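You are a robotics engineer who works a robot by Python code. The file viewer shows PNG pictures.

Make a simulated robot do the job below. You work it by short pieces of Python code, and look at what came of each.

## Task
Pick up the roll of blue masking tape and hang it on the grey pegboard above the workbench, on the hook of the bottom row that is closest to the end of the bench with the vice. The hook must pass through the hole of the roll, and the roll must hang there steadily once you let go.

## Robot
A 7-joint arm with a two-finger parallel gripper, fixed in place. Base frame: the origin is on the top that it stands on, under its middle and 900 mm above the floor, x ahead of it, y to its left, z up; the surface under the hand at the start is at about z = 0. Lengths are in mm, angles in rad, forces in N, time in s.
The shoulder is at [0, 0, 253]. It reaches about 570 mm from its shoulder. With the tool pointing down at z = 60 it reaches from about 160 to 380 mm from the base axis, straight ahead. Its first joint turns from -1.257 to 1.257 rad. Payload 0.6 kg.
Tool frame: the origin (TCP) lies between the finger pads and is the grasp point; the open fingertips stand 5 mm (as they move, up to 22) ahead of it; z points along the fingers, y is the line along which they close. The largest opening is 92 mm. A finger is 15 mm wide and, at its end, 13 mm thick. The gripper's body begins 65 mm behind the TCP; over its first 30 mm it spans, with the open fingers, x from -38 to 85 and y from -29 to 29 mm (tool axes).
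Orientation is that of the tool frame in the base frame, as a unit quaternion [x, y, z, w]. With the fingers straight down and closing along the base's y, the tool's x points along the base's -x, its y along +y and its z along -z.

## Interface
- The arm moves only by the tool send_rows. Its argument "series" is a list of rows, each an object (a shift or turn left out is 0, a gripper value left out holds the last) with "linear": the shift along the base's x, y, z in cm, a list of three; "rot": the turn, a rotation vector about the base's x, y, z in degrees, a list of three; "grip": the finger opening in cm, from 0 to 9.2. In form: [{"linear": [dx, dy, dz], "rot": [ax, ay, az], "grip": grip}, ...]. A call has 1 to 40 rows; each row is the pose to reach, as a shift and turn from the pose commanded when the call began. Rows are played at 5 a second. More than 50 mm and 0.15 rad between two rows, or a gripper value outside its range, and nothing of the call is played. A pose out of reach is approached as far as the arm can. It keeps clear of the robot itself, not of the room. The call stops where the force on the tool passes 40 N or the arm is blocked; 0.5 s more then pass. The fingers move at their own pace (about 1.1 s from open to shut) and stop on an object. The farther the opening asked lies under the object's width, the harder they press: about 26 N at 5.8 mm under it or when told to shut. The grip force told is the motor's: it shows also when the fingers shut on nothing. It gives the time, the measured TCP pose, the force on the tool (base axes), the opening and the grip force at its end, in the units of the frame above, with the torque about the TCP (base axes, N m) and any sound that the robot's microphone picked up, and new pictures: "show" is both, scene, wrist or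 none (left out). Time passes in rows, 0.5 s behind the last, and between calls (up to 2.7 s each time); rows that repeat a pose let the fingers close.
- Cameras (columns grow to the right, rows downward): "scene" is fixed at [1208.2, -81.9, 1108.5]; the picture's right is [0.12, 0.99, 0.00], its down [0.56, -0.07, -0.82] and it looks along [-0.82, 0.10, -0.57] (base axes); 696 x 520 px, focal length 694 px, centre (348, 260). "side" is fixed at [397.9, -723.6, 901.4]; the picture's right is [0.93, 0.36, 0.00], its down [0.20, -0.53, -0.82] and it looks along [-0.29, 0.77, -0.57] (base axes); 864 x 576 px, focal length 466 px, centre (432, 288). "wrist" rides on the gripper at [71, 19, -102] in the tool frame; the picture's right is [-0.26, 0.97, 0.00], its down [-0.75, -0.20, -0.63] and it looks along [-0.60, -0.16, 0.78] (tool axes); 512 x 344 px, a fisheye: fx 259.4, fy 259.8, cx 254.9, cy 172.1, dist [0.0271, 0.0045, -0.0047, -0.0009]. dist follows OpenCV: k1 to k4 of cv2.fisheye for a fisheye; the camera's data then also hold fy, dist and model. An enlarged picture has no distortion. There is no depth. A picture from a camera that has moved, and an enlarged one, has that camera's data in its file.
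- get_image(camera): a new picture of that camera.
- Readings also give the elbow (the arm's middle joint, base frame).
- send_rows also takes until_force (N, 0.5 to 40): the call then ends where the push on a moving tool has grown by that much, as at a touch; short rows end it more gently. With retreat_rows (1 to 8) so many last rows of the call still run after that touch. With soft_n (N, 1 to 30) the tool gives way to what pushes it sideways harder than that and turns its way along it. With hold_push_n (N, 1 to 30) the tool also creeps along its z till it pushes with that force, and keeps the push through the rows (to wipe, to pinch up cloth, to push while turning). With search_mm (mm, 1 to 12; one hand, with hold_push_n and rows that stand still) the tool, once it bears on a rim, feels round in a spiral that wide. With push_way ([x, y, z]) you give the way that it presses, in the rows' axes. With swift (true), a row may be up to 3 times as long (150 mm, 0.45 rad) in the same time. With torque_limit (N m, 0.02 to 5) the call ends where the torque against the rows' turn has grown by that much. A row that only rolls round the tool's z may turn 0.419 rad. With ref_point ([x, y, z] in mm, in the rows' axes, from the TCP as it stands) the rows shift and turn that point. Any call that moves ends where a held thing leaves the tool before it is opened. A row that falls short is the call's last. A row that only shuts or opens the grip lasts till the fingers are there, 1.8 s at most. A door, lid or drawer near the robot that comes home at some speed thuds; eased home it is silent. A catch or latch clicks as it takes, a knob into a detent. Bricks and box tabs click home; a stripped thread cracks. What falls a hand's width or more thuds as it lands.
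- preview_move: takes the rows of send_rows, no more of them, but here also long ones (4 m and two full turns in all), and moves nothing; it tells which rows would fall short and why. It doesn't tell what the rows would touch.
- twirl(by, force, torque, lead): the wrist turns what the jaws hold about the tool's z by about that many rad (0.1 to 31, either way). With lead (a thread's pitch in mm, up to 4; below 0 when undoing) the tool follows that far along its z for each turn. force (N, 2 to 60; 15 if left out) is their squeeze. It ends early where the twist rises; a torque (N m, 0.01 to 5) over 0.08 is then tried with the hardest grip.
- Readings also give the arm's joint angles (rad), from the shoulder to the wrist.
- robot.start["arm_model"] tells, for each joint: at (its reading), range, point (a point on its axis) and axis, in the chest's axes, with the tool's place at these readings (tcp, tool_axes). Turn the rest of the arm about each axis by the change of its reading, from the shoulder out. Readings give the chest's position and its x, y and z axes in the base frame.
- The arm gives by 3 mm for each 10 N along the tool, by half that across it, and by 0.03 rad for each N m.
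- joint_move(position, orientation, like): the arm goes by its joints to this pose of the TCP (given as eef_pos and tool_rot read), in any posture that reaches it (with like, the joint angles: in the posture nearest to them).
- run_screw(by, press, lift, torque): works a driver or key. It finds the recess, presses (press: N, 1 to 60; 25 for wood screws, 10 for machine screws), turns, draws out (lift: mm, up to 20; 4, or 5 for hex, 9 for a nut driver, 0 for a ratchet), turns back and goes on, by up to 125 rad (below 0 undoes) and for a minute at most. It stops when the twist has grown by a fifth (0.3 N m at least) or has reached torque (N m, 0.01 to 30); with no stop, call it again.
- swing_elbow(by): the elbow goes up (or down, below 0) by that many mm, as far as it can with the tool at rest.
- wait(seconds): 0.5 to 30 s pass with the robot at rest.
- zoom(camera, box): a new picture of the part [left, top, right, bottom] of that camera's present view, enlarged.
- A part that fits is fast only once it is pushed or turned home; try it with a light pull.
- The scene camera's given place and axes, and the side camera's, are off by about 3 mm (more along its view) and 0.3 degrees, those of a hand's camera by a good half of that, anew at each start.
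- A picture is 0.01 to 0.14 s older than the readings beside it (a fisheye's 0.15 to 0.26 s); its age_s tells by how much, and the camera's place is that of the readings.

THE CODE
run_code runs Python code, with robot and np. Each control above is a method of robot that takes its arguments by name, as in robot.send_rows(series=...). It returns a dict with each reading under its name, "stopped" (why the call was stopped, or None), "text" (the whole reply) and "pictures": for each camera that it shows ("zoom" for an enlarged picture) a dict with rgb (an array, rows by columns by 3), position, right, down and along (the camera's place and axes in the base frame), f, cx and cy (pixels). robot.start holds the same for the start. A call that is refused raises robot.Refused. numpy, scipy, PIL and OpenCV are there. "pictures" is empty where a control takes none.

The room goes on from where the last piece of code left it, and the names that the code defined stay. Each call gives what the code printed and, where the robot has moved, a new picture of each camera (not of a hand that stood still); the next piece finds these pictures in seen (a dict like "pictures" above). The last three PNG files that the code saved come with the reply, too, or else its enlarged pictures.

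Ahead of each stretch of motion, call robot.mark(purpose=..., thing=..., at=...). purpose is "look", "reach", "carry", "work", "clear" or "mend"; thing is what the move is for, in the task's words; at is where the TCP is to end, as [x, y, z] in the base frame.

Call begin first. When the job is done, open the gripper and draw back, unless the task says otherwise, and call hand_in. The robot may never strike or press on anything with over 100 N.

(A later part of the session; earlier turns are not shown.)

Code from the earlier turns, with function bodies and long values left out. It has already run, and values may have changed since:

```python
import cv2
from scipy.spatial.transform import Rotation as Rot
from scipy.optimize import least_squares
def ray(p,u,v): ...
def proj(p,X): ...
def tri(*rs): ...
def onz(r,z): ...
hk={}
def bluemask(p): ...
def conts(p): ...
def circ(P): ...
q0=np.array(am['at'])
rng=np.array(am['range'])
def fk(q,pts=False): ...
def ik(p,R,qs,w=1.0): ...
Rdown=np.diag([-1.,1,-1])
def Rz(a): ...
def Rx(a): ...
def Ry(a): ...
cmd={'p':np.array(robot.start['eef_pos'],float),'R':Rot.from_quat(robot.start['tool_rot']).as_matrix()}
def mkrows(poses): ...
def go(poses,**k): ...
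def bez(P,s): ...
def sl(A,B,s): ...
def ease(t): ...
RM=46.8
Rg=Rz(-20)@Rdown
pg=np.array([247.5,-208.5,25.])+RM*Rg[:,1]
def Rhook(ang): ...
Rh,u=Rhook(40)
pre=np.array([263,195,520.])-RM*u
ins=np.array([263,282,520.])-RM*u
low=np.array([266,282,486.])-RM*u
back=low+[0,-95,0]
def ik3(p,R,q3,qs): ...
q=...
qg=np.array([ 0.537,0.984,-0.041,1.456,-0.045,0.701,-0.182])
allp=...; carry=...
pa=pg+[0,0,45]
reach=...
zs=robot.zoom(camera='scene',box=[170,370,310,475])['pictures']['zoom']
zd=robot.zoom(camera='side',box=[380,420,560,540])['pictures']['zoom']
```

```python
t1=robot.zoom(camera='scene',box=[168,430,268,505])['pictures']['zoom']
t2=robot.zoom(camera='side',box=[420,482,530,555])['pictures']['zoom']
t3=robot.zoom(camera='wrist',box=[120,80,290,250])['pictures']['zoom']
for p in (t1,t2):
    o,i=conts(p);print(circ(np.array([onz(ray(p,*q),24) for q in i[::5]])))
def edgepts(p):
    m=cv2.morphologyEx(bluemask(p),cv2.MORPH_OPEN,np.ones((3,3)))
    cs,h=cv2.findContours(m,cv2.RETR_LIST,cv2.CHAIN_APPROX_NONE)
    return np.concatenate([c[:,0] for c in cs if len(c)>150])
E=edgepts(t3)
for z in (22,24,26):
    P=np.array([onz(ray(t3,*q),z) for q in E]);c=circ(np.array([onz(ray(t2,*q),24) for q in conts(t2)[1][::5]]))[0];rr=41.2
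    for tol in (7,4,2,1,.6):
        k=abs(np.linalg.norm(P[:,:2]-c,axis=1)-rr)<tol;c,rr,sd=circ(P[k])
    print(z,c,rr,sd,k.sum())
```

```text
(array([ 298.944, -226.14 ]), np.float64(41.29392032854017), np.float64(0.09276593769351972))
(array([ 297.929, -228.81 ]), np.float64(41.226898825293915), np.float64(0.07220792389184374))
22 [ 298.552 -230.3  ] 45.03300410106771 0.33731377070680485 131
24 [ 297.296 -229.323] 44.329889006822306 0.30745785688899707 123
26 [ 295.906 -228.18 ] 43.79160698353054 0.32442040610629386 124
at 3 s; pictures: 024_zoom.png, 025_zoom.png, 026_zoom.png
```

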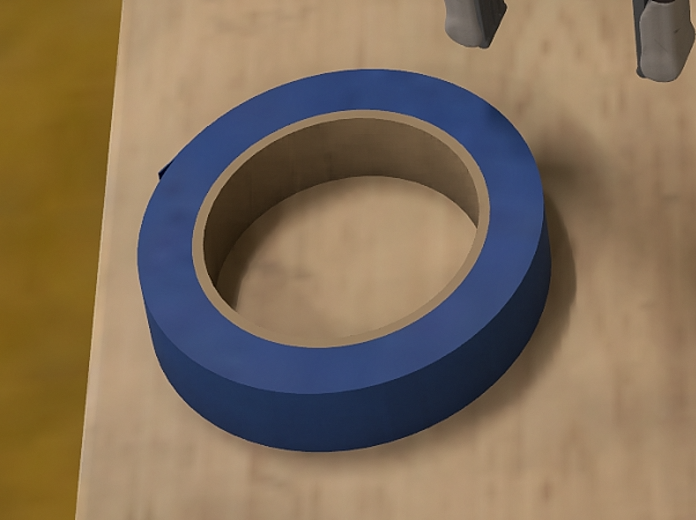

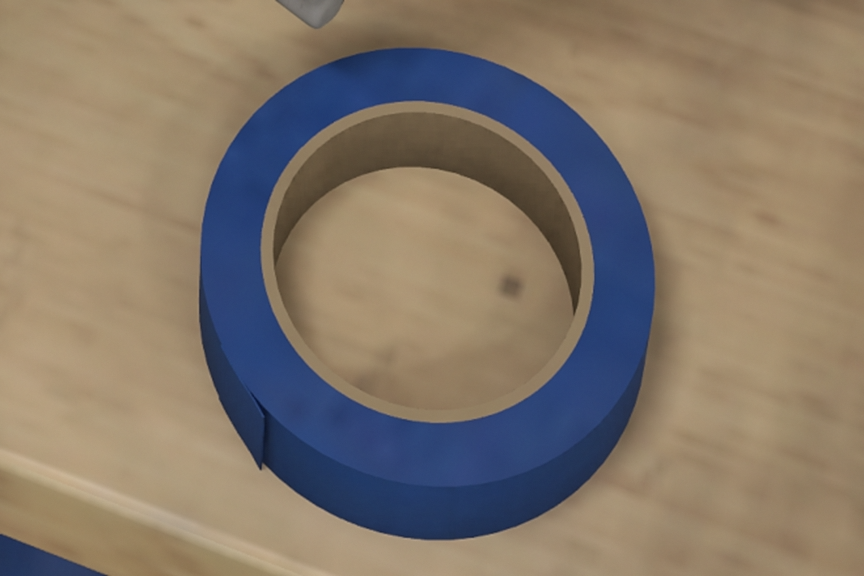

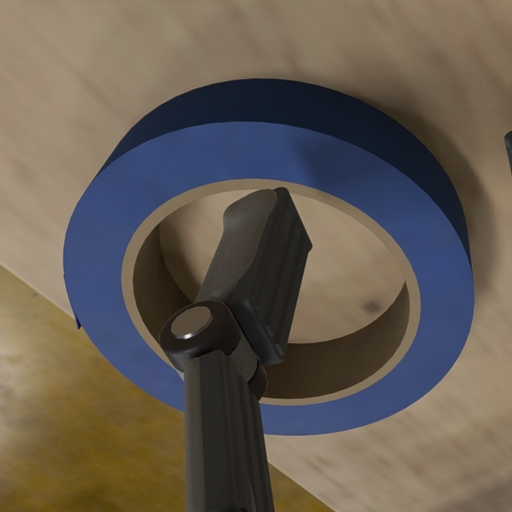

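```python
for z in (22,24,26):
    print(z,circ(np.array([onz(ray(t3,*q),z) for q in [(122,272),(256,179),(421,305),(283,405),(170,200),(380,222)]])),circ(np.array([onz(ray(t3,*q),z) for q in [(64,265),(255,121),(474,295),(290,435)]])))
print('tips',tri(ray(zs,339,331),ray(zd,402,297)),tri(ray(zs,446,349),ray(zd,467,224)))
C=np.array([298.8,-229.,25.])
for yaw in (-20,-10,0,10):
    R=Rz(yaw)@Rdown;p=C+RM*R[:,1];print(yaw,p,ik(p,R,qg),robot.preview_move(series=mkrows([(p+[0,0,35],R),(p,R)]))['text'])
```

```text
22 (array([ 286.429, -228.096]), np.float64(42.09461568826168), np.float64(0.20551033220973117)) (array([ 286.209, -228.215]), np.float64(57.262293358686016), np.float64(0.10985732393647621))
24 (array([ 285.313, -226.67 ]), np.float64(41.52996624911765), np.float64(0.2027536543798522)) (array([ 285.097, -226.787]), np.float64(56.49418747862598), np.float64(0.10838371798159059))
26 (array([ 284.198, -225.244]), np.float64(40.96531680997379), np.float64(0.1999969765499678)) (array([ 283.985, -225.36 ]), np.float64(55.72608159856079), np.float64(0.1069101120266967))
tips (array([ 261.058, -184.016,   47.537]), [0.6, 0.6]) (array([ 276.991, -141.917,   49.178]), [0.69, 0.69])
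-20 [ 314.807 -185.022   25.   ] (array([ 0.529,  1.292, -0.014,  0.798, -0.026,  1.052, -0.161]), np.float64(0.026517660960047616)) every row is in reach
-10 [ 306.927 -182.911   25.   ] (array([ 0.525,  1.23 , -0.054,  0.928, -0.091,  0.982, -0.293]), np.float64(0.01749283370000348)) every row is in reach
0 [ 298.8 -182.2   25. ] (array([ 0.518,  1.183, -0.101,  1.029, -0.155,  0.926, -0.432]), np.float64(0.012284445798727749)) every row is in reach
10 [ 290.673 -182.911   25.   ] (array([ 0.511,  1.147, -0.151,  1.108, -0.216,  0.879, -0.58 ]), np.float64(0.008883833665428931)) every row is in reach
at 3 s; pictures: scene, wrist, side
```

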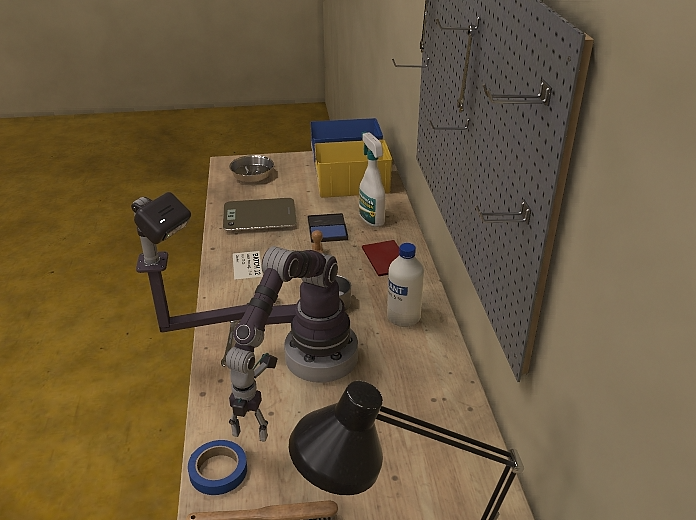

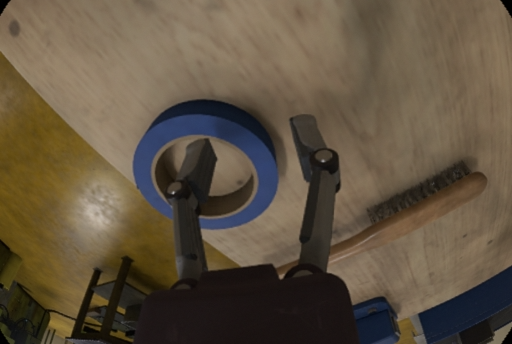

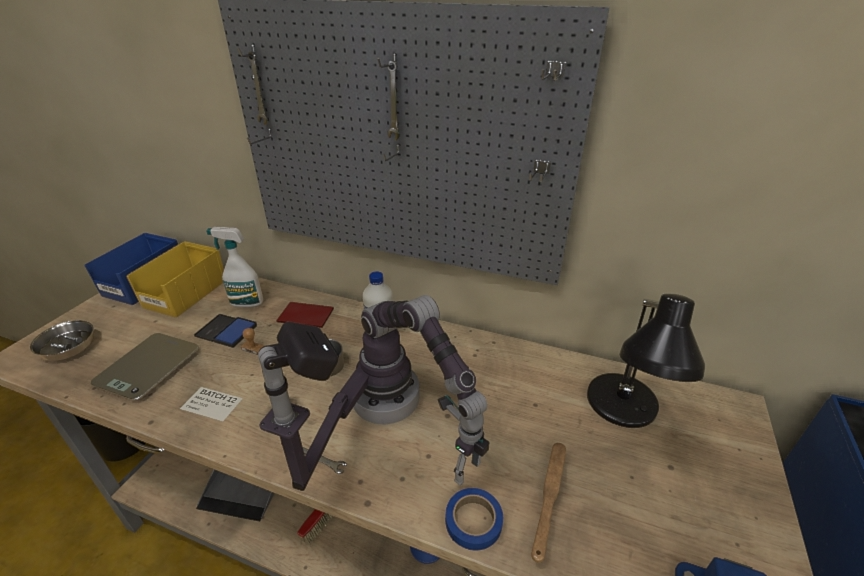

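```python
print('knot wrist',onz(ray(t3,372,307),0),'side',onz(ray(t2,511,286),0),t3['age_s'],t2['age_s'],t1['age_s'])
def meas():
    a=robot.zoom(camera='scene',box=[158,425,278,515]);b=robot.zoom(camera='side',box=[415,475,565,575])
    for rr in (a,b):
        p=rr['pictures']['zoom'];o,i=conts(p);print(rr.get('time_s'),p['age_s'],circ(np.array([onz(ray(p,*q),24) for q in i[::5]])))
meas()
t3=robot.zoom(camera='wrist',box=[120,80,290,250])['pictures']['zoom']
```

```text
knot wrist [ 317.224 -217.724    0.   ] side [ 317.452 -215.359    0.   ] 0.183 0.043 0.041
None 0.041 (array([ 298.861, -226.222]), np.float64(41.32195276608935), np.float64(0.12270299771870002))
None 0.043 (array([ 297.893, -228.756]), np.float64(41.28720694524877), np.float64(0.08572572546202742))
at 3 s; pictures: 032_zoom.png, 033_zoom.png, 034_zoom.png
```

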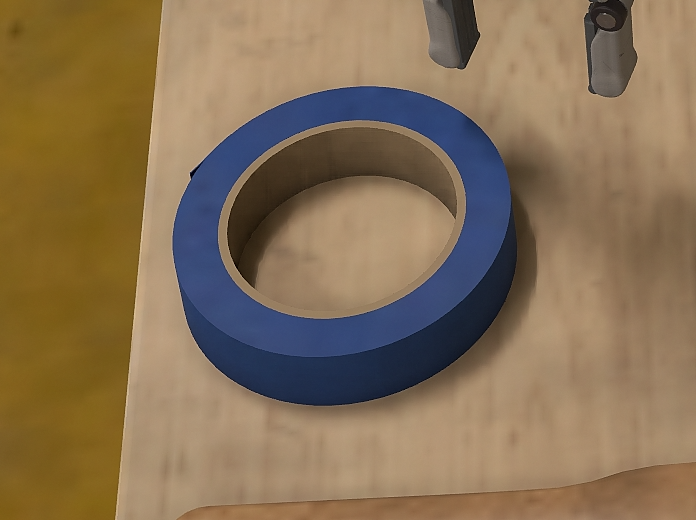

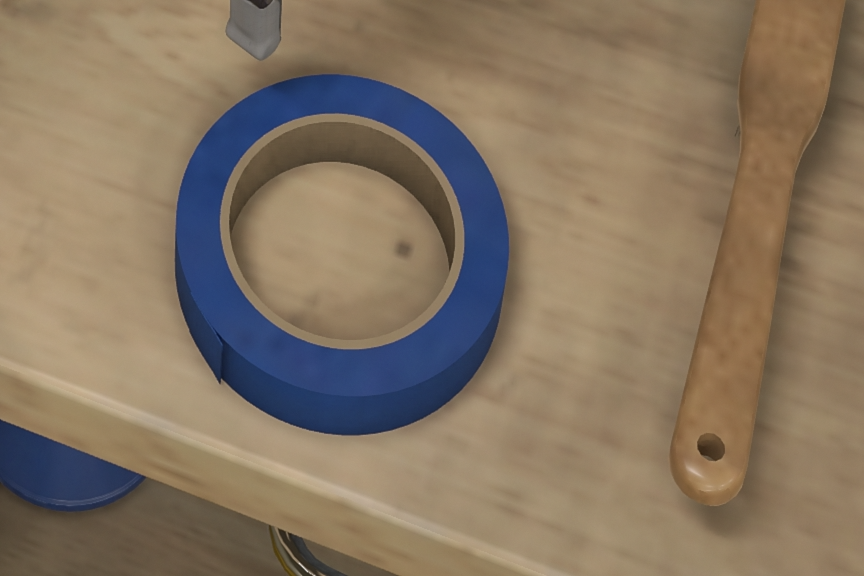

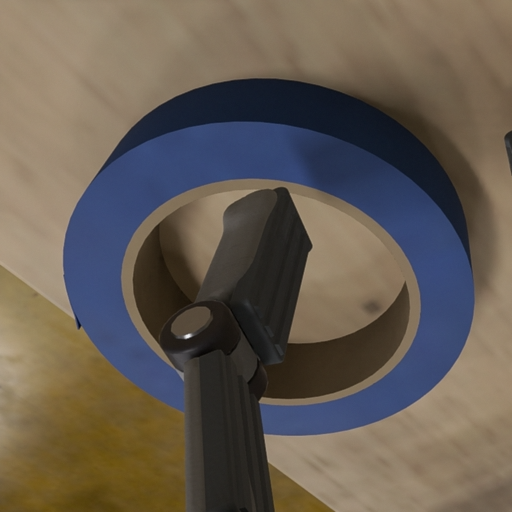

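```python
r=robot.wait(seconds=0.8);print(r['text'])
meas()
t3=robot.zoom(camera='wrist',box=[120,100,290,270])['pictures']['zoom']
```

```text
time_s: 3.7
eef_pos: [264.1, -163.7, 69.2]
tool_rot: [0.173, 0.985, 0.001, -0.001]
contact_force: [-0.1, -1.0, 0.2]
mean force: [0.11, 0.07, -0.12]
wrist_torque: [-0.01, 0.01, -0.05]
gripper_width: 43.5
grip_force: 0.0
joint angles: [0.545, 0.827, -0.021, 1.482, -0.024, 0.833, -0.192]
elbow: [133.1, -80.1, 365.5]
chest position: [0.8, 1.1, 252.0]
chest axes: [[1.0, 0.0, 0.0], [0.0, 1.0, 0.0], [0.0, 0.0, 1.0]]
None 0.043 (array([ 303.398, -228.075]), np.float64(41.322190694331454), np.float64(0.12719736149664523))
None 0.045 (array([ 302.747, -230.718]), np.float64(41.28603894357023), np.float64(0.09434201876119228))
at 4 s; pictures: scene, wrist, side, 036_zoom.png, 037_zoom.png, 038_zoom.png
```

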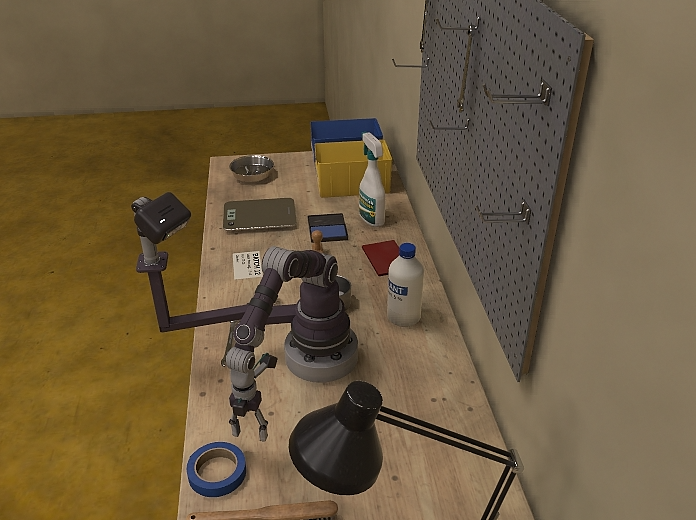

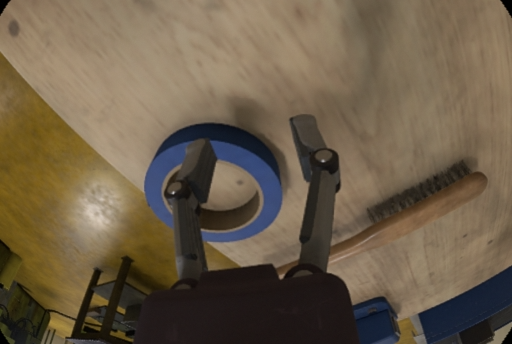

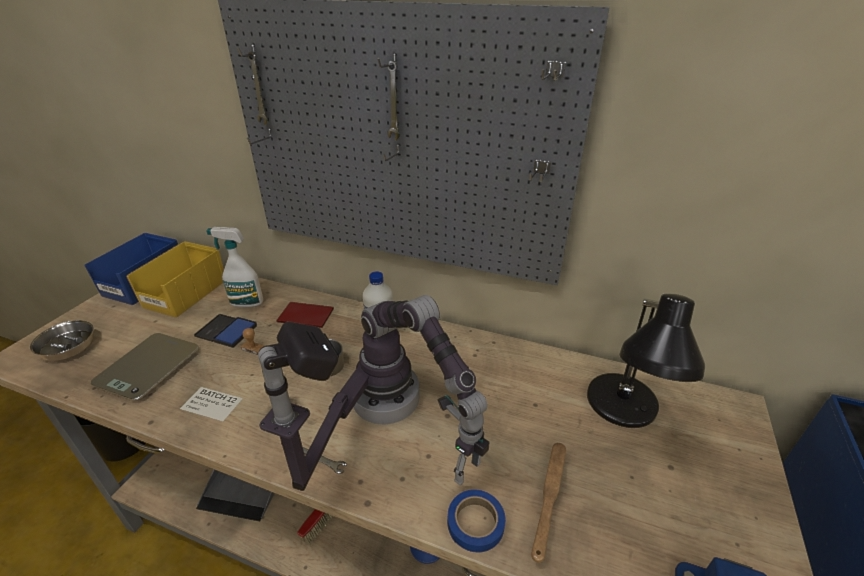

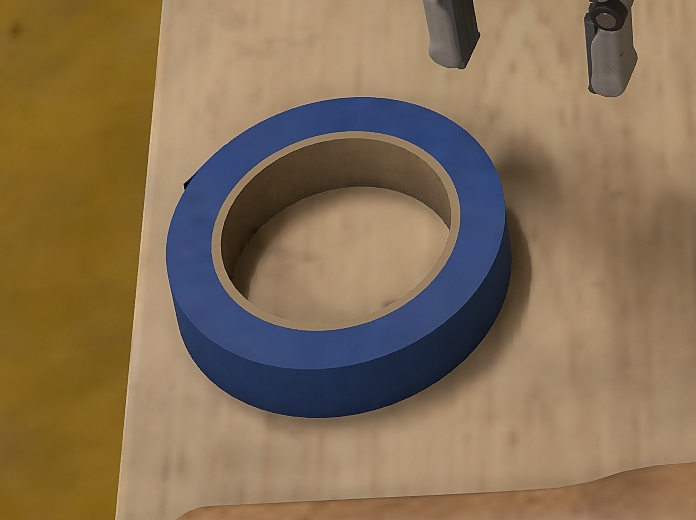

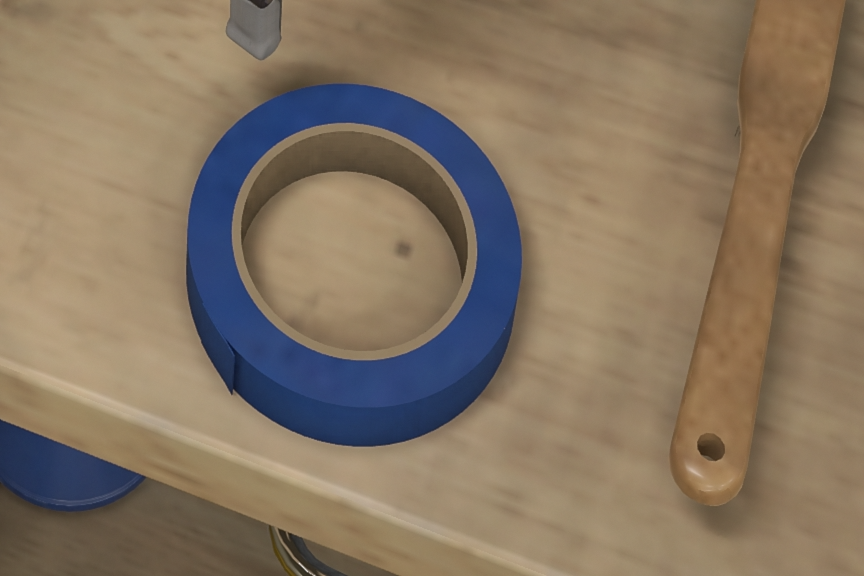

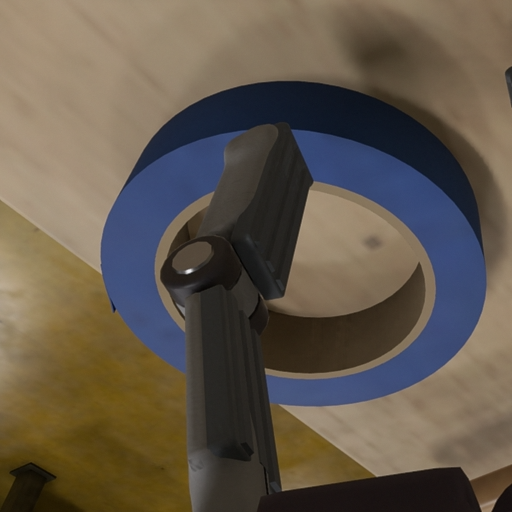

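```python
cw=circ(np.array([onz(ray(t3,*q),24.5) for q in [(101,262),(305,131),(486,285),(315,405)]]));print(cw)
assert np.linalg.norm(cw[0]-[303,-231])<4.5
C=np.array([302.8,-231.3,26.5])
Rg=Rz(-10)@Rdown;pg=C+RM*Rg[:,1];print(pg)
p0=cmd['p'].copy()
path=[(bez([p0,[pg[0],pg[1],72],[pg[0],pg[1],66],[pg[0],pg[1],55],pg],ease(t)),sl(cmd['R'],Rg,ease(t*1.6)),44) for t in np.arange(1,9)/8]
print(np.array([p[0] for p in path]))
robot.mark(purpose='reach',thing='roll of blue masking tape',at=[float(v) for v in pg])
r=go(path)
zw=robot.zoom(camera='wrist',box=[60,10,340,270])['pictures']['zoom']
zs=robot.zoom(camera='scene',box=[168,415,288,505])['pictures']['zoom']
zd=robot.zoom(camera='side',box=[410,460,560,560])['pictures']['zoom']
```

```text
(array([ 303.184, -234.131]), np.float64(56.333854956470695), np.float64(0.11400603932785995))
[ 310.927 -185.211   26.5  ]
[[ 271.146 -167.856   70.256]
 [ 286.893 -174.726   70.115]
 [ 300.572 -180.693   67.951]
 [ 307.963 -183.918   62.531]
 [ 310.451 -185.004   53.487]
 [ 310.898 -185.199   41.931]
 [ 310.927 -185.211   31.208]
 [ 310.927 -185.211   26.5  ]]
time_s: 5.7
eef_pos: [310.3, -183.9, 26.8]
tool_rot: [0.086, 0.996, 0.002, 0.001]
contact_force: [-0.4, 1.3, -0.1]
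wrist_torque: [0.02, -0.04, 0.01]
gripper_width: 43.5
grip_force: 0.0
joint angles: [0.532, 1.258, -0.037, 0.859, -0.075, 1.026, -0.307]
elbow: [160.0, -96.2, 289.4]
joints allow a turn about the tool's z of: [4.189, -3.491]
chest position: [0.8, 1.1, 252.0]
chest axes: [[1.0, 0.0, 0.0], [0.0, 1.0, 0.0], [0.0, 0.0, 1.0]]
at 6 s; pictures: scene, wrist, side, 041_zoom.png, 042_zoom.png, 043_zoom.png
```

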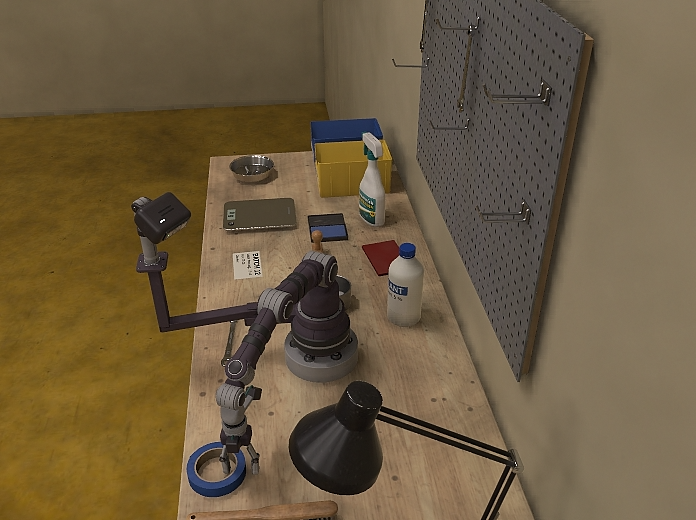

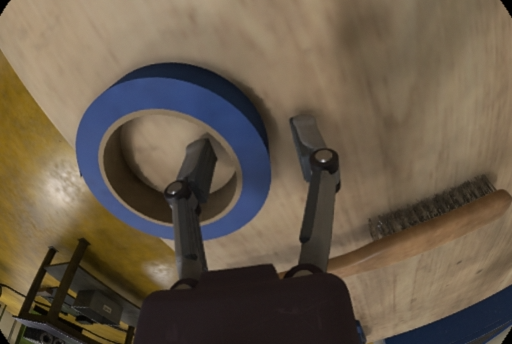

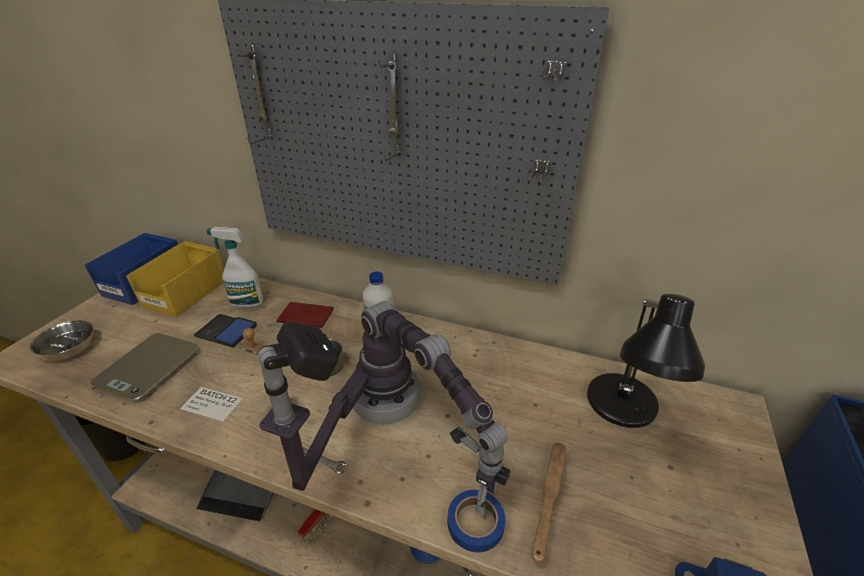

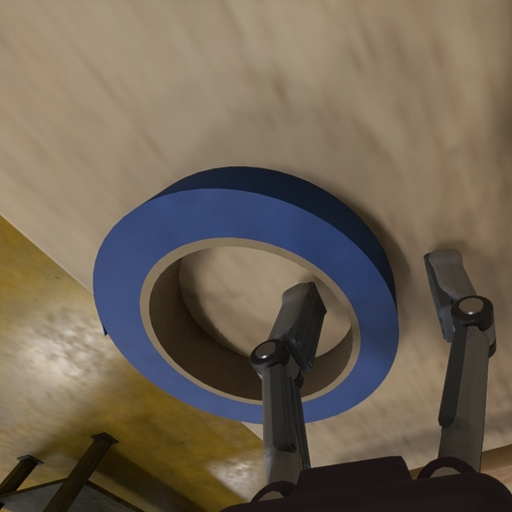

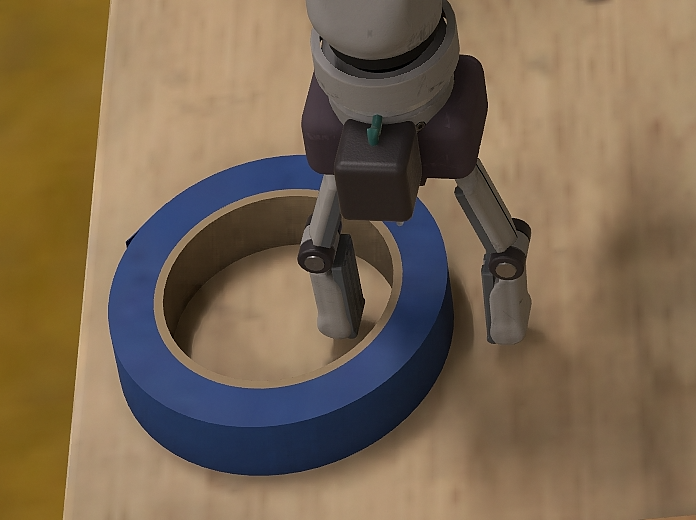

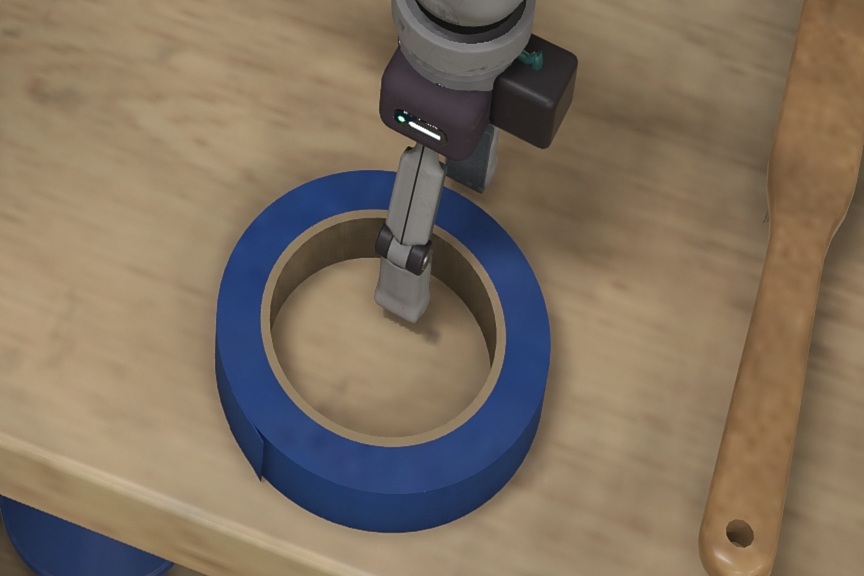

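```python
r=go([(pg,Rg,8)])
zw=robot.zoom(camera='wrist',box=[60,10,340,270])['pictures']['zoom']
l1=robot.zoom(camera='scene',box=[250,370,430,505])['pictures']['zoom']
l2=robot.zoom(camera='side',box=[580,280,745,390])['pictures']['zoom']
```

```text
time_s: 6.9
eef_pos: [310.3, -184.0, 26.8]
tool_rot: [0.086, 0.996, 0.002, 0.001]
contact_force: [0.1, 0.4, 2.0]
mean force: [-0.09, -0.12, 0.18]
wrist_torque: [0.02, 0.0, 0.0]
gripper_width: 16.0
grip_force: 21.2
joint angles: [0.532, 1.258, -0.037, 0.859, -0.075, 1.025, -0.307]
elbow: [160.0, -96.2, 289.4]
joints allow a turn about the tool's z of: [4.189, -3.491]
chest position: [0.8, 1.1, 252.0]
chest axes: [[1.0, 0.0, 0.0], [0.0, 1.0, 0.0], [0.0, 0.0, 1.0]]
at 7 s; pictures: scene, wrist, side, 046_zoom.png, 047_zoom.png, 048_zoom.png
```

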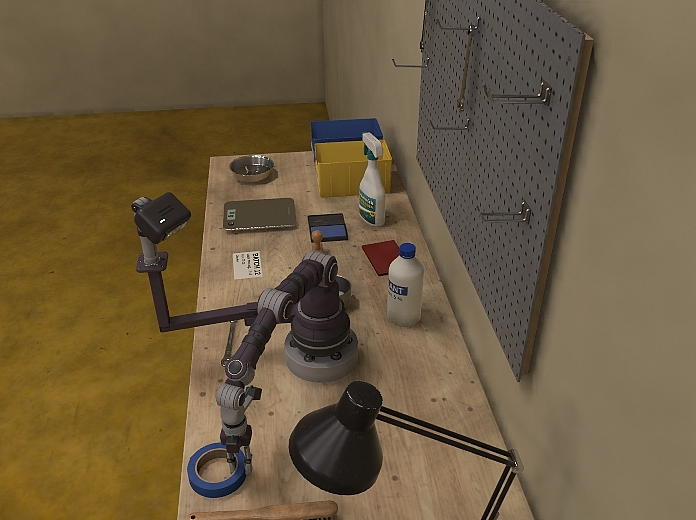

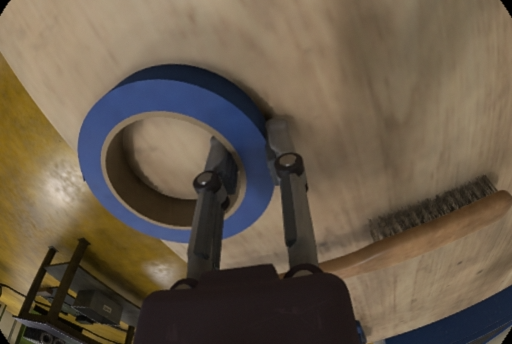

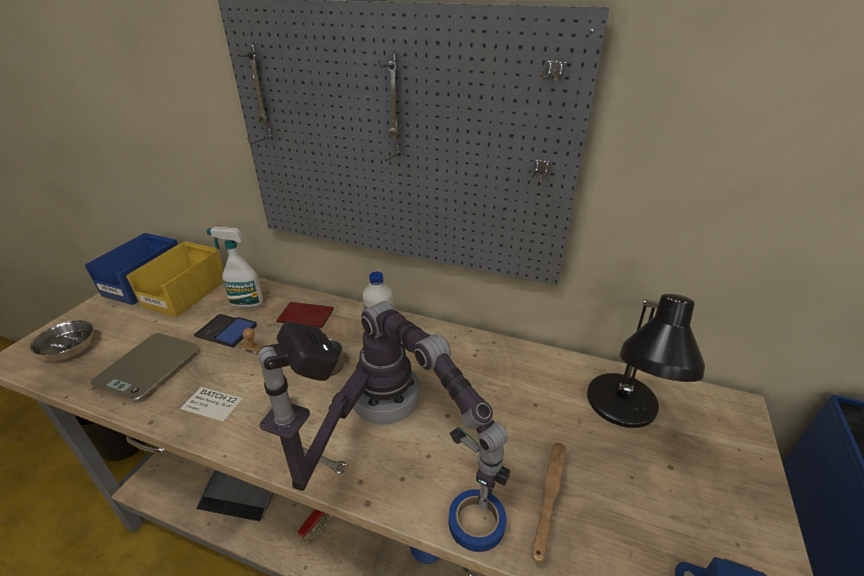

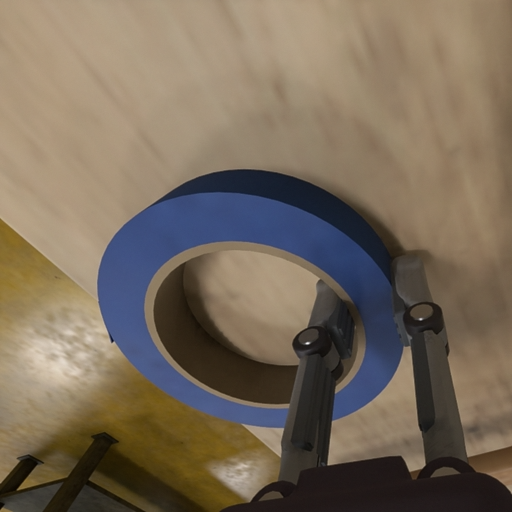

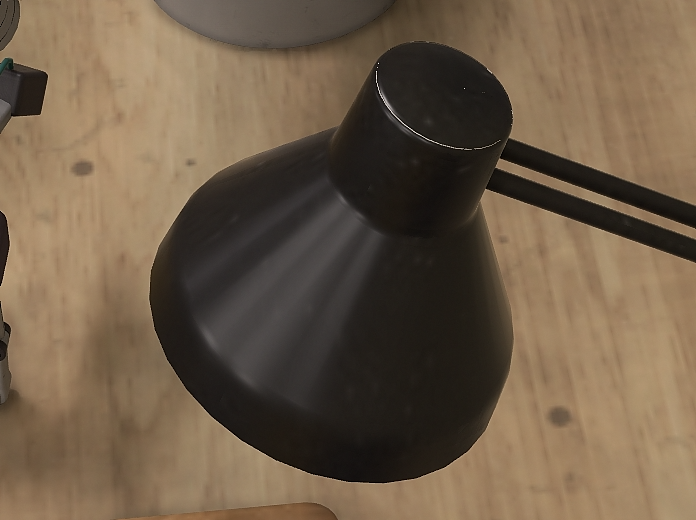

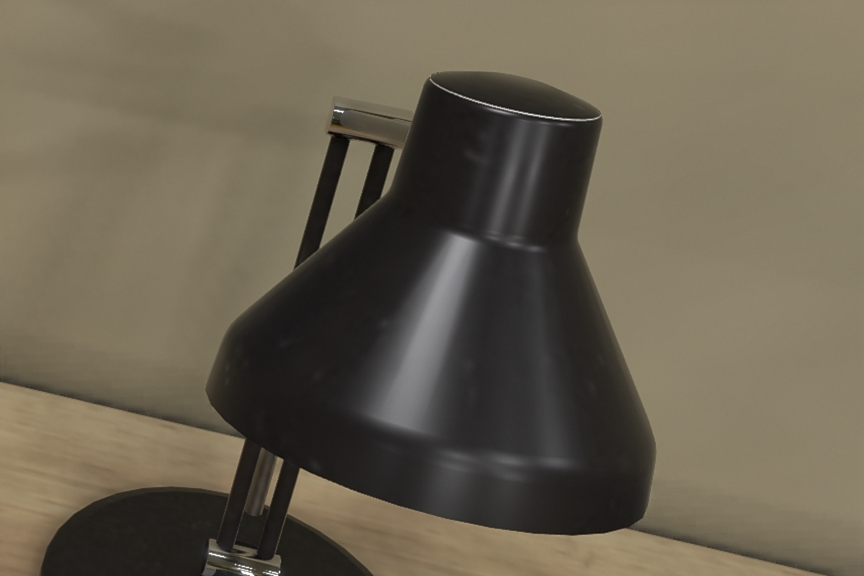

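```python
Rm=Rot.from_quat(r['tool_rot']).as_matrix();pm=np.array(r['eef_pos'])
cw=circ(np.array([onz(ray(zw,*q),24.5) for q in [(98,285),(205,192),(403,335),(268,427)]]));print(cw,Rm.T@(np.r_[cw[0],24.5]-pm))
zw_grasp=zw
qg=np.array(r['joint angles'])
pre=np.array([263,200,520.])-RM*u
qp,e=ik3(pre,Rh,1.25,[.4,.55,1,1,-1,.5,-.7]);print(qp,e)
qa,_=ik(pg+[-3,2,10],Rg,qg);qg2,_=ik(pg,Rg,qg)
q1=qg2+(qa-qg2)*14
q2=np.array([0.35,0.3,0.7,1.45,-0.65,0.75,-0.45])
print(q1)
N=26
ss=np.linspace(0,1,200);dense=[fk(bez([qg2,q1,q2,qp],s)) for s in ss]
L=np.r_[0,np.cumsum([np.hypot(np.linalg.norm(a[0]-b[0]),330*Rot.from_matrix(a[1]@b[1].T).magnitude()) for a,b in zip(dense,dense[1:])])]
tt=np.arange(1,N+1)/N
v=np.minimum(1,np.minimum((tt-.5/N)/.2,(1-tt+.5/N)/.2));pr=np.cumsum(v)/v.sum()
carry=[fk(bez([qg2,q1,q2,qp],np.interp(x*L[-1],L,ss))) for x in pr];carry[-1]=(pre,Rh)
def ringpts(p,R,rad=56.2):
    a=np.linspace(0,2*np.pi,36);return np.concatenate([p+(R@np.c_[rad*np.cos(a),-RM+rad*np.sin(a),np.full(36,z)].T).T for z in (2,27)])
prev=(pg,Rg)
for c in carry:
    P=ringpts(*c);print(c[0].round(),round(np.linalg.norm(c[0]-prev[0])),round(Rot.from_matrix(c[1]@prev[1].T).magnitude(),3),P.max(0).round(),P[:,2].min().round());prev=c
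print(robot.preview_move(series=mkrows(carry+[(ins,Rh),(low,Rh),(back+[0,10,0],Rh)]))['text'])
```

```text
(array([ 305.239, -233.077]), np.float64(56.44843912525427), np.float64(0.22583818200563996)) [ -3.423 -49.227   2.101]
[ 0.7    0.579  1.25   1.067 -1.173  0.616 -0.666] 6.356472146821145e-14
[ 0.492  0.367 -0.079  1.903 -0.101  0.871 -0.297]
[ 310. -184.   31.] 5 0.001 [ 358. -174.   30.] 4.0
[ 307. -179.   46.] 15 0.01 [ 355. -169.   44.] 18.0
[ 305. -168.   66.] 23 0.036 [ 356. -158.   65.] 36.0
[ 308. -149.   87.] 28 0.071 [ 362. -139.   88.] 54.0
[ 314. -125.  108.] 33 0.103 [ 373. -114.  111.] 70.0
[323. -97. 129.] 36 0.125 [388. -84. 134.] 85.0
[331. -69. 147.] 35 0.128 [402. -54. 156.] 99.0
[338. -41. 165.] 34 0.13 [414. -24. 177.] 113.0
[344. -13. 182.] 33 0.131 [425.   7. 198.] 127.0
[347.  15. 200.] 33 0.132 [434.  38. 220.] 143.0
[349.  43. 217.] 33 0.132 [440.  69. 242.] 159.0
[348.  70. 236.] 33 0.133 [444.  99. 264.] 176.0
[345.  96. 254.] 32 0.134 [444. 129. 288.] 194.0
[340. 121. 274.] 32 0.134 [442. 157. 312.] 214.0
[333. 144. 294.] 32 0.135 [437. 183. 337.] 235.0
[324. 165. 315.] 31 0.136 [429. 206. 364.] 258.0
[313. 183. 337.] 31 0.137 [419. 226. 391.] 282.0
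[301. 198. 360.] 30 0.138 [407. 242. 419.] 308.0
[287. 209. 384.] 29 0.139 [392. 253. 448.] 335.0
[273. 216. 408.] 29 0.14 [377. 258. 478.] 363.0
[259. 218. 433.] 28 0.141 [360. 257. 508.] 393.0
[247. 215. 454.] 25 0.122 [345. 251. 533.] 419.0
[238. 210. 470.] 19 0.095 [333. 242. 553.] 439.0
[232. 205. 481.] 14 0.068 [325. 234. 566.] 453.0
[228. 201. 488.] 8 0.041 [321. 229. 574.] 461.0
[227. 200. 490.] 3 0.013 [319. 227. 576.] 464.0
every row is in reach
at 7 s; pictures: scene, wrist, side
```

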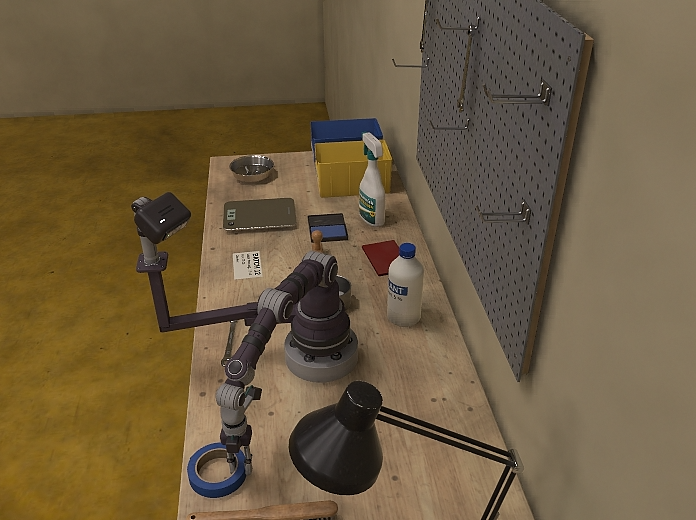

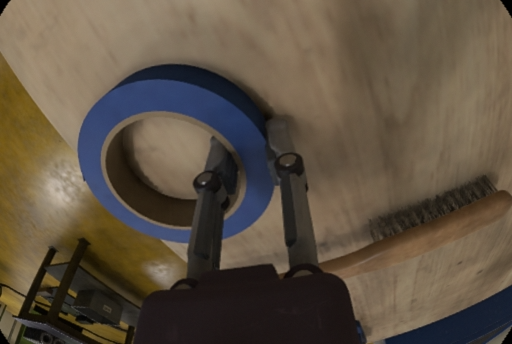

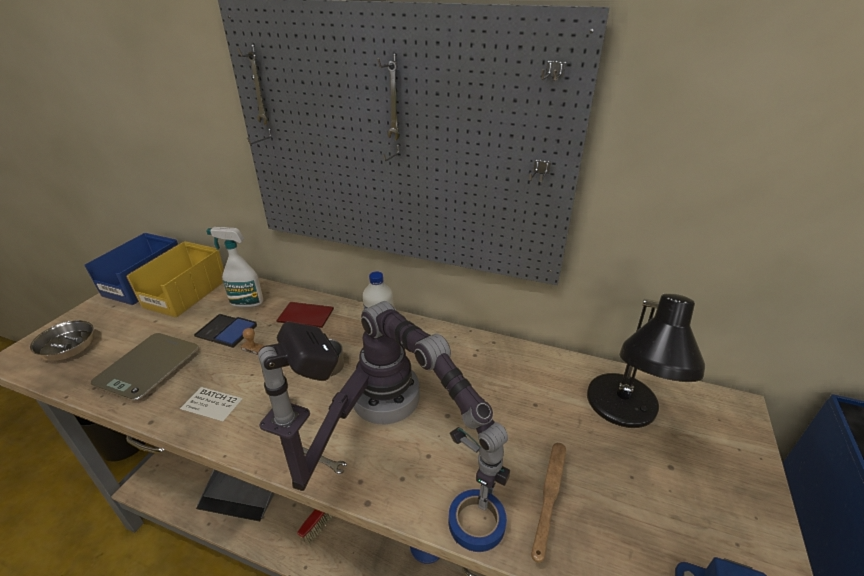

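```python
pre=np.array([263,198,520.])-RM*u
c0=[(c[0].copy(),c[1]) for c in carry]
carry2=[]
for p,R in c0:
    p=p.copy()
    carry2.append([p,R])
ys=np.array([c[0][1] for c in c0])
new=ys.copy()
new[9:]=[14,40,64,86,106,124,140,153,164,173,180,186,190,193.5,196,197.5,198]
for c,y in zip(carry2,new):c[0][1]=y
hookP=np.concatenate([np.linspace(hk['tip'+s],hk['bend'+s],6) for s in 'LR'])
q=qg2.copy();prev=(pg,Rg)
for c in carry2:
    P=ringpts(*c);q,e=ik(c[0],c[1],q)
    print(c[0].round(),round(np.linalg.norm(c[0]-prev[0])),P.max(0).round(),'hook',np.linalg.norm(P[:,None]-hookP[None],axis=2).min().round(),'lamp',(np.linalg.norm(P-[560,-20,345],axis=1).min()-72).round(),q,round(e,1));prev=c
print(robot.preview_move(series=mkrows(carry2+[(ins,Rh),(low,Rh),(back+[0,10,0],Rh)]))['text'])
```

```text
[ 310. -184.   31.] 5 [ 358. -174.   30.] hook 654.0 lamp 348.0 [ 0.529  1.228 -0.041  0.893 -0.074  1.019 -0.305] 0.0
[ 307. -179.   46.] 15 [ 355. -169.   44.] hook 640.0 lamp 336.0 [ 0.524  1.139 -0.04   0.994 -0.08   1.003 -0.306] 0.0
[ 305. -168.   66.] 23 [ 356. -158.   65.] hook 617.0 lamp 317.0 [ 0.516  1.017 -0.028  1.126 -0.095  0.979 -0.308] 0.0
[ 308. -149.   87.] 28 [ 362. -139.   88.] hook 590.0 lamp 290.0 [ 0.506  0.894 -0.     1.248 -0.123  0.953 -0.314] 0.0
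[ 314. -125.  108.] 33 [ 373. -114.  111.] hook 558.0 lamp 259.0 [ 0.495  0.785  0.041  1.346 -0.163  0.927 -0.321] 0.0
[323. -97. 129.] 36 [388. -84. 134.] hook 524.0 lamp 224.0 [ 0.484  0.694  0.091  1.416 -0.213  0.902 -0.33 ] 0.0
[331. -69. 147.] 35 [402. -54. 156.] hook 491.0 lamp 192.0 [ 0.473  0.626  0.141  1.459 -0.265  0.88  -0.34 ] 0.0
[338. -41. 165.] 34 [414. -24. 177.] hook 459.0 lamp 163.0 [ 0.463  0.574  0.191  1.484 -0.318  0.86  -0.349] 0.0
[344. -13. 182.] 33 [425.   7. 198.] hook 427.0 lamp 138.0 [ 0.453  0.532  0.24   1.496 -0.374  0.841 -0.359] 0.0
[347.  14. 200.] 32 [434.  37. 220.] hook 396.0 lamp 117.0 [ 0.448  0.5    0.288  1.496 -0.434  0.824 -0.371] 0.0
[349.  40. 217.] 32 [440.  66. 242.] hook 364.0 lamp 101.0 [ 0.445  0.475  0.336  1.488 -0.497  0.809 -0.383] 0.0
[348.  64. 236.] 30 [444.  93. 264.] hook 332.0 lamp 92.0 [ 0.448  0.457  0.383  1.472 -0.567  0.795 -0.396] 0.0
[345.  86. 254.] 29 [444. 119. 288.] hook 301.0 lamp 89.0 [ 0.458  0.444  0.431  1.45  -0.643  0.782 -0.408] 0.0
[340. 106. 274.] 28 [442. 142. 312.] hook 269.0 lamp 93.0 [ 0.473  0.436  0.479  1.424 -0.725  0.769 -0.418] 0.0
[333. 124. 294.] 28 [437. 163. 337.] hook 237.0 lamp 102.0 [ 0.494  0.432  0.53   1.393 -0.813  0.755 -0.426] 0.0
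[324. 140. 315.] 28 [429. 181. 364.] hook 204.0 lamp 116.0 [ 0.518  0.432  0.582  1.357 -0.904  0.74  -0.431] 0.0
[313. 153. 337.] 28 [419. 196. 391.] hook 171.0 lamp 133.0 [ 0.546  0.437  0.637  1.315 -0.999  0.723 -0.432] 0.0
[301. 164. 360.] 28 [407. 208. 419.] hook 138.0 lamp 154.0 [ 0.574  0.448  0.695  1.266 -1.091  0.702 -0.431] 0.0
[287. 173. 384.] 29 [392. 216. 448.] hook 105.0 lamp 177.0 [ 0.597  0.462  0.755  1.211 -1.175  0.678 -0.43 ] 0.0
[273. 180. 408.] 29 [377. 222. 478.] hook 70.0 lamp 201.0 [ 0.614  0.481  0.815  1.15  -1.249  0.648 -0.431] 0.0
[259. 186. 433.] 29 [360. 225. 508.] hook 39.0 lamp 227.0 [ 0.619  0.5    0.873  1.089 -1.304  0.612 -0.441] 0.0
[247. 190. 454.] 25 [345. 226. 533.] hook 24.0 lamp 250.0 [ 0.616  0.515  0.919  1.036 -1.338  0.576 -0.459] 0.0
[238. 194. 470.] 19 [333. 226. 553.] hook 22.0 lamp 268.0 [ 0.607  0.523  0.948  1.    -1.352  0.542 -0.483] 0.0
[232. 196. 481.] 13 [325. 225. 566.] hook 31.0 lamp 281.0 [ 0.597  0.526  0.966  0.979 -1.356  0.514 -0.507] 0.0
[228. 198. 488.] 8 [321. 225. 574.] hook 37.0 lamp 288.0 [ 0.591  0.527  0.975  0.967 -1.357  0.496 -0.523] 0.0
[227. 198. 490.] 3 [319. 225. 576.] hook 38.0 lamp 291.0 [ 0.589  0.527  0.978  0.964 -1.357  0.489 -0.529] 0.0
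every row is in reach
at 7 s; pictures: scene, wrist, side
```

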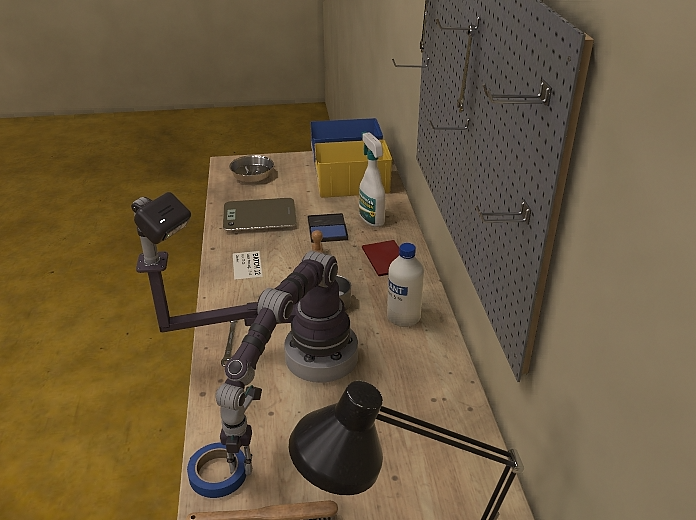

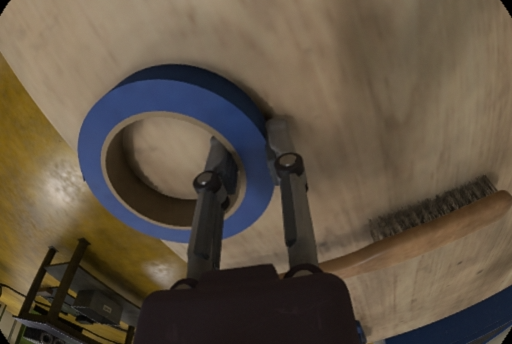

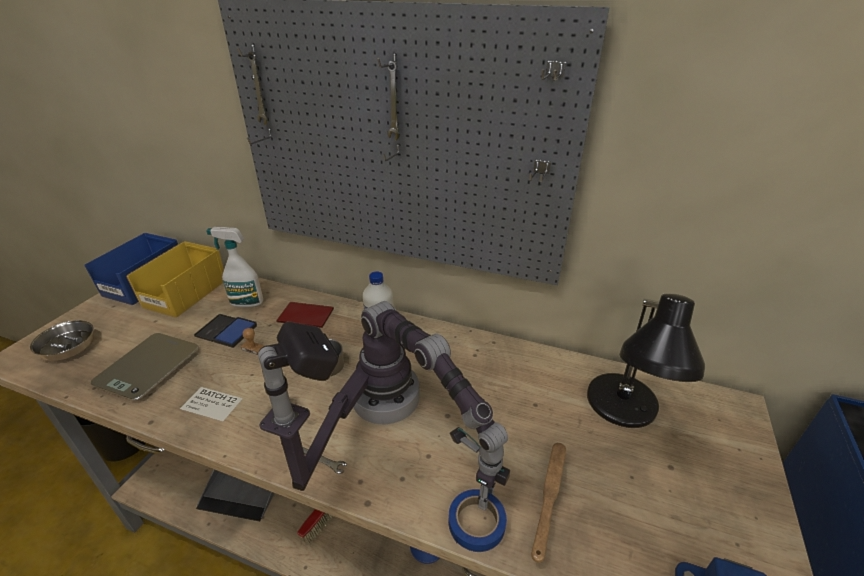

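```python
robot.mark(purpose='carry',thing='roll of blue masking tape',at=[float(v) for v in low])
r=go(carry2)
zw=robot.zoom(camera='wrist',box=[60,10,340,270])['pictures']['zoom']
zs=robot.zoom(camera='scene',box=[400,165,550,278])['pictures']['zoom']
zd=robot.zoom(camera='side',box=[470,130,620,230])['pictures']['zoom']
```

```text
time_s: 12.4
eef_pos: [227.3, 196.8, 489.0]
tool_rot: [-0.641, 0.297, 0.299, 0.642]
contact_force: [0.8, -0.2, -1.3]
wrist_torque: [-0.01, 0.04, 0.02]
gripper_width: 16.0
grip_force: 21.4
joint angles: [0.661, 0.555, 1.124, 1.025, -1.278, 0.553, -0.6]
elbow: [99.2, -49.0, 412.4]
joints allow a turn about the tool's z of: [5.061, -2.443]
chest position: [0.8, 1.1, 252.0]
chest axes: [[1.0, 0.0, 0.0], [0.0, 1.0, 0.0], [0.0, 0.0, 1.0]]
at 12 s; pictures: scene, wrist, side, 055_zoom.png, 056_zoom.png, 057_zoom.png
```

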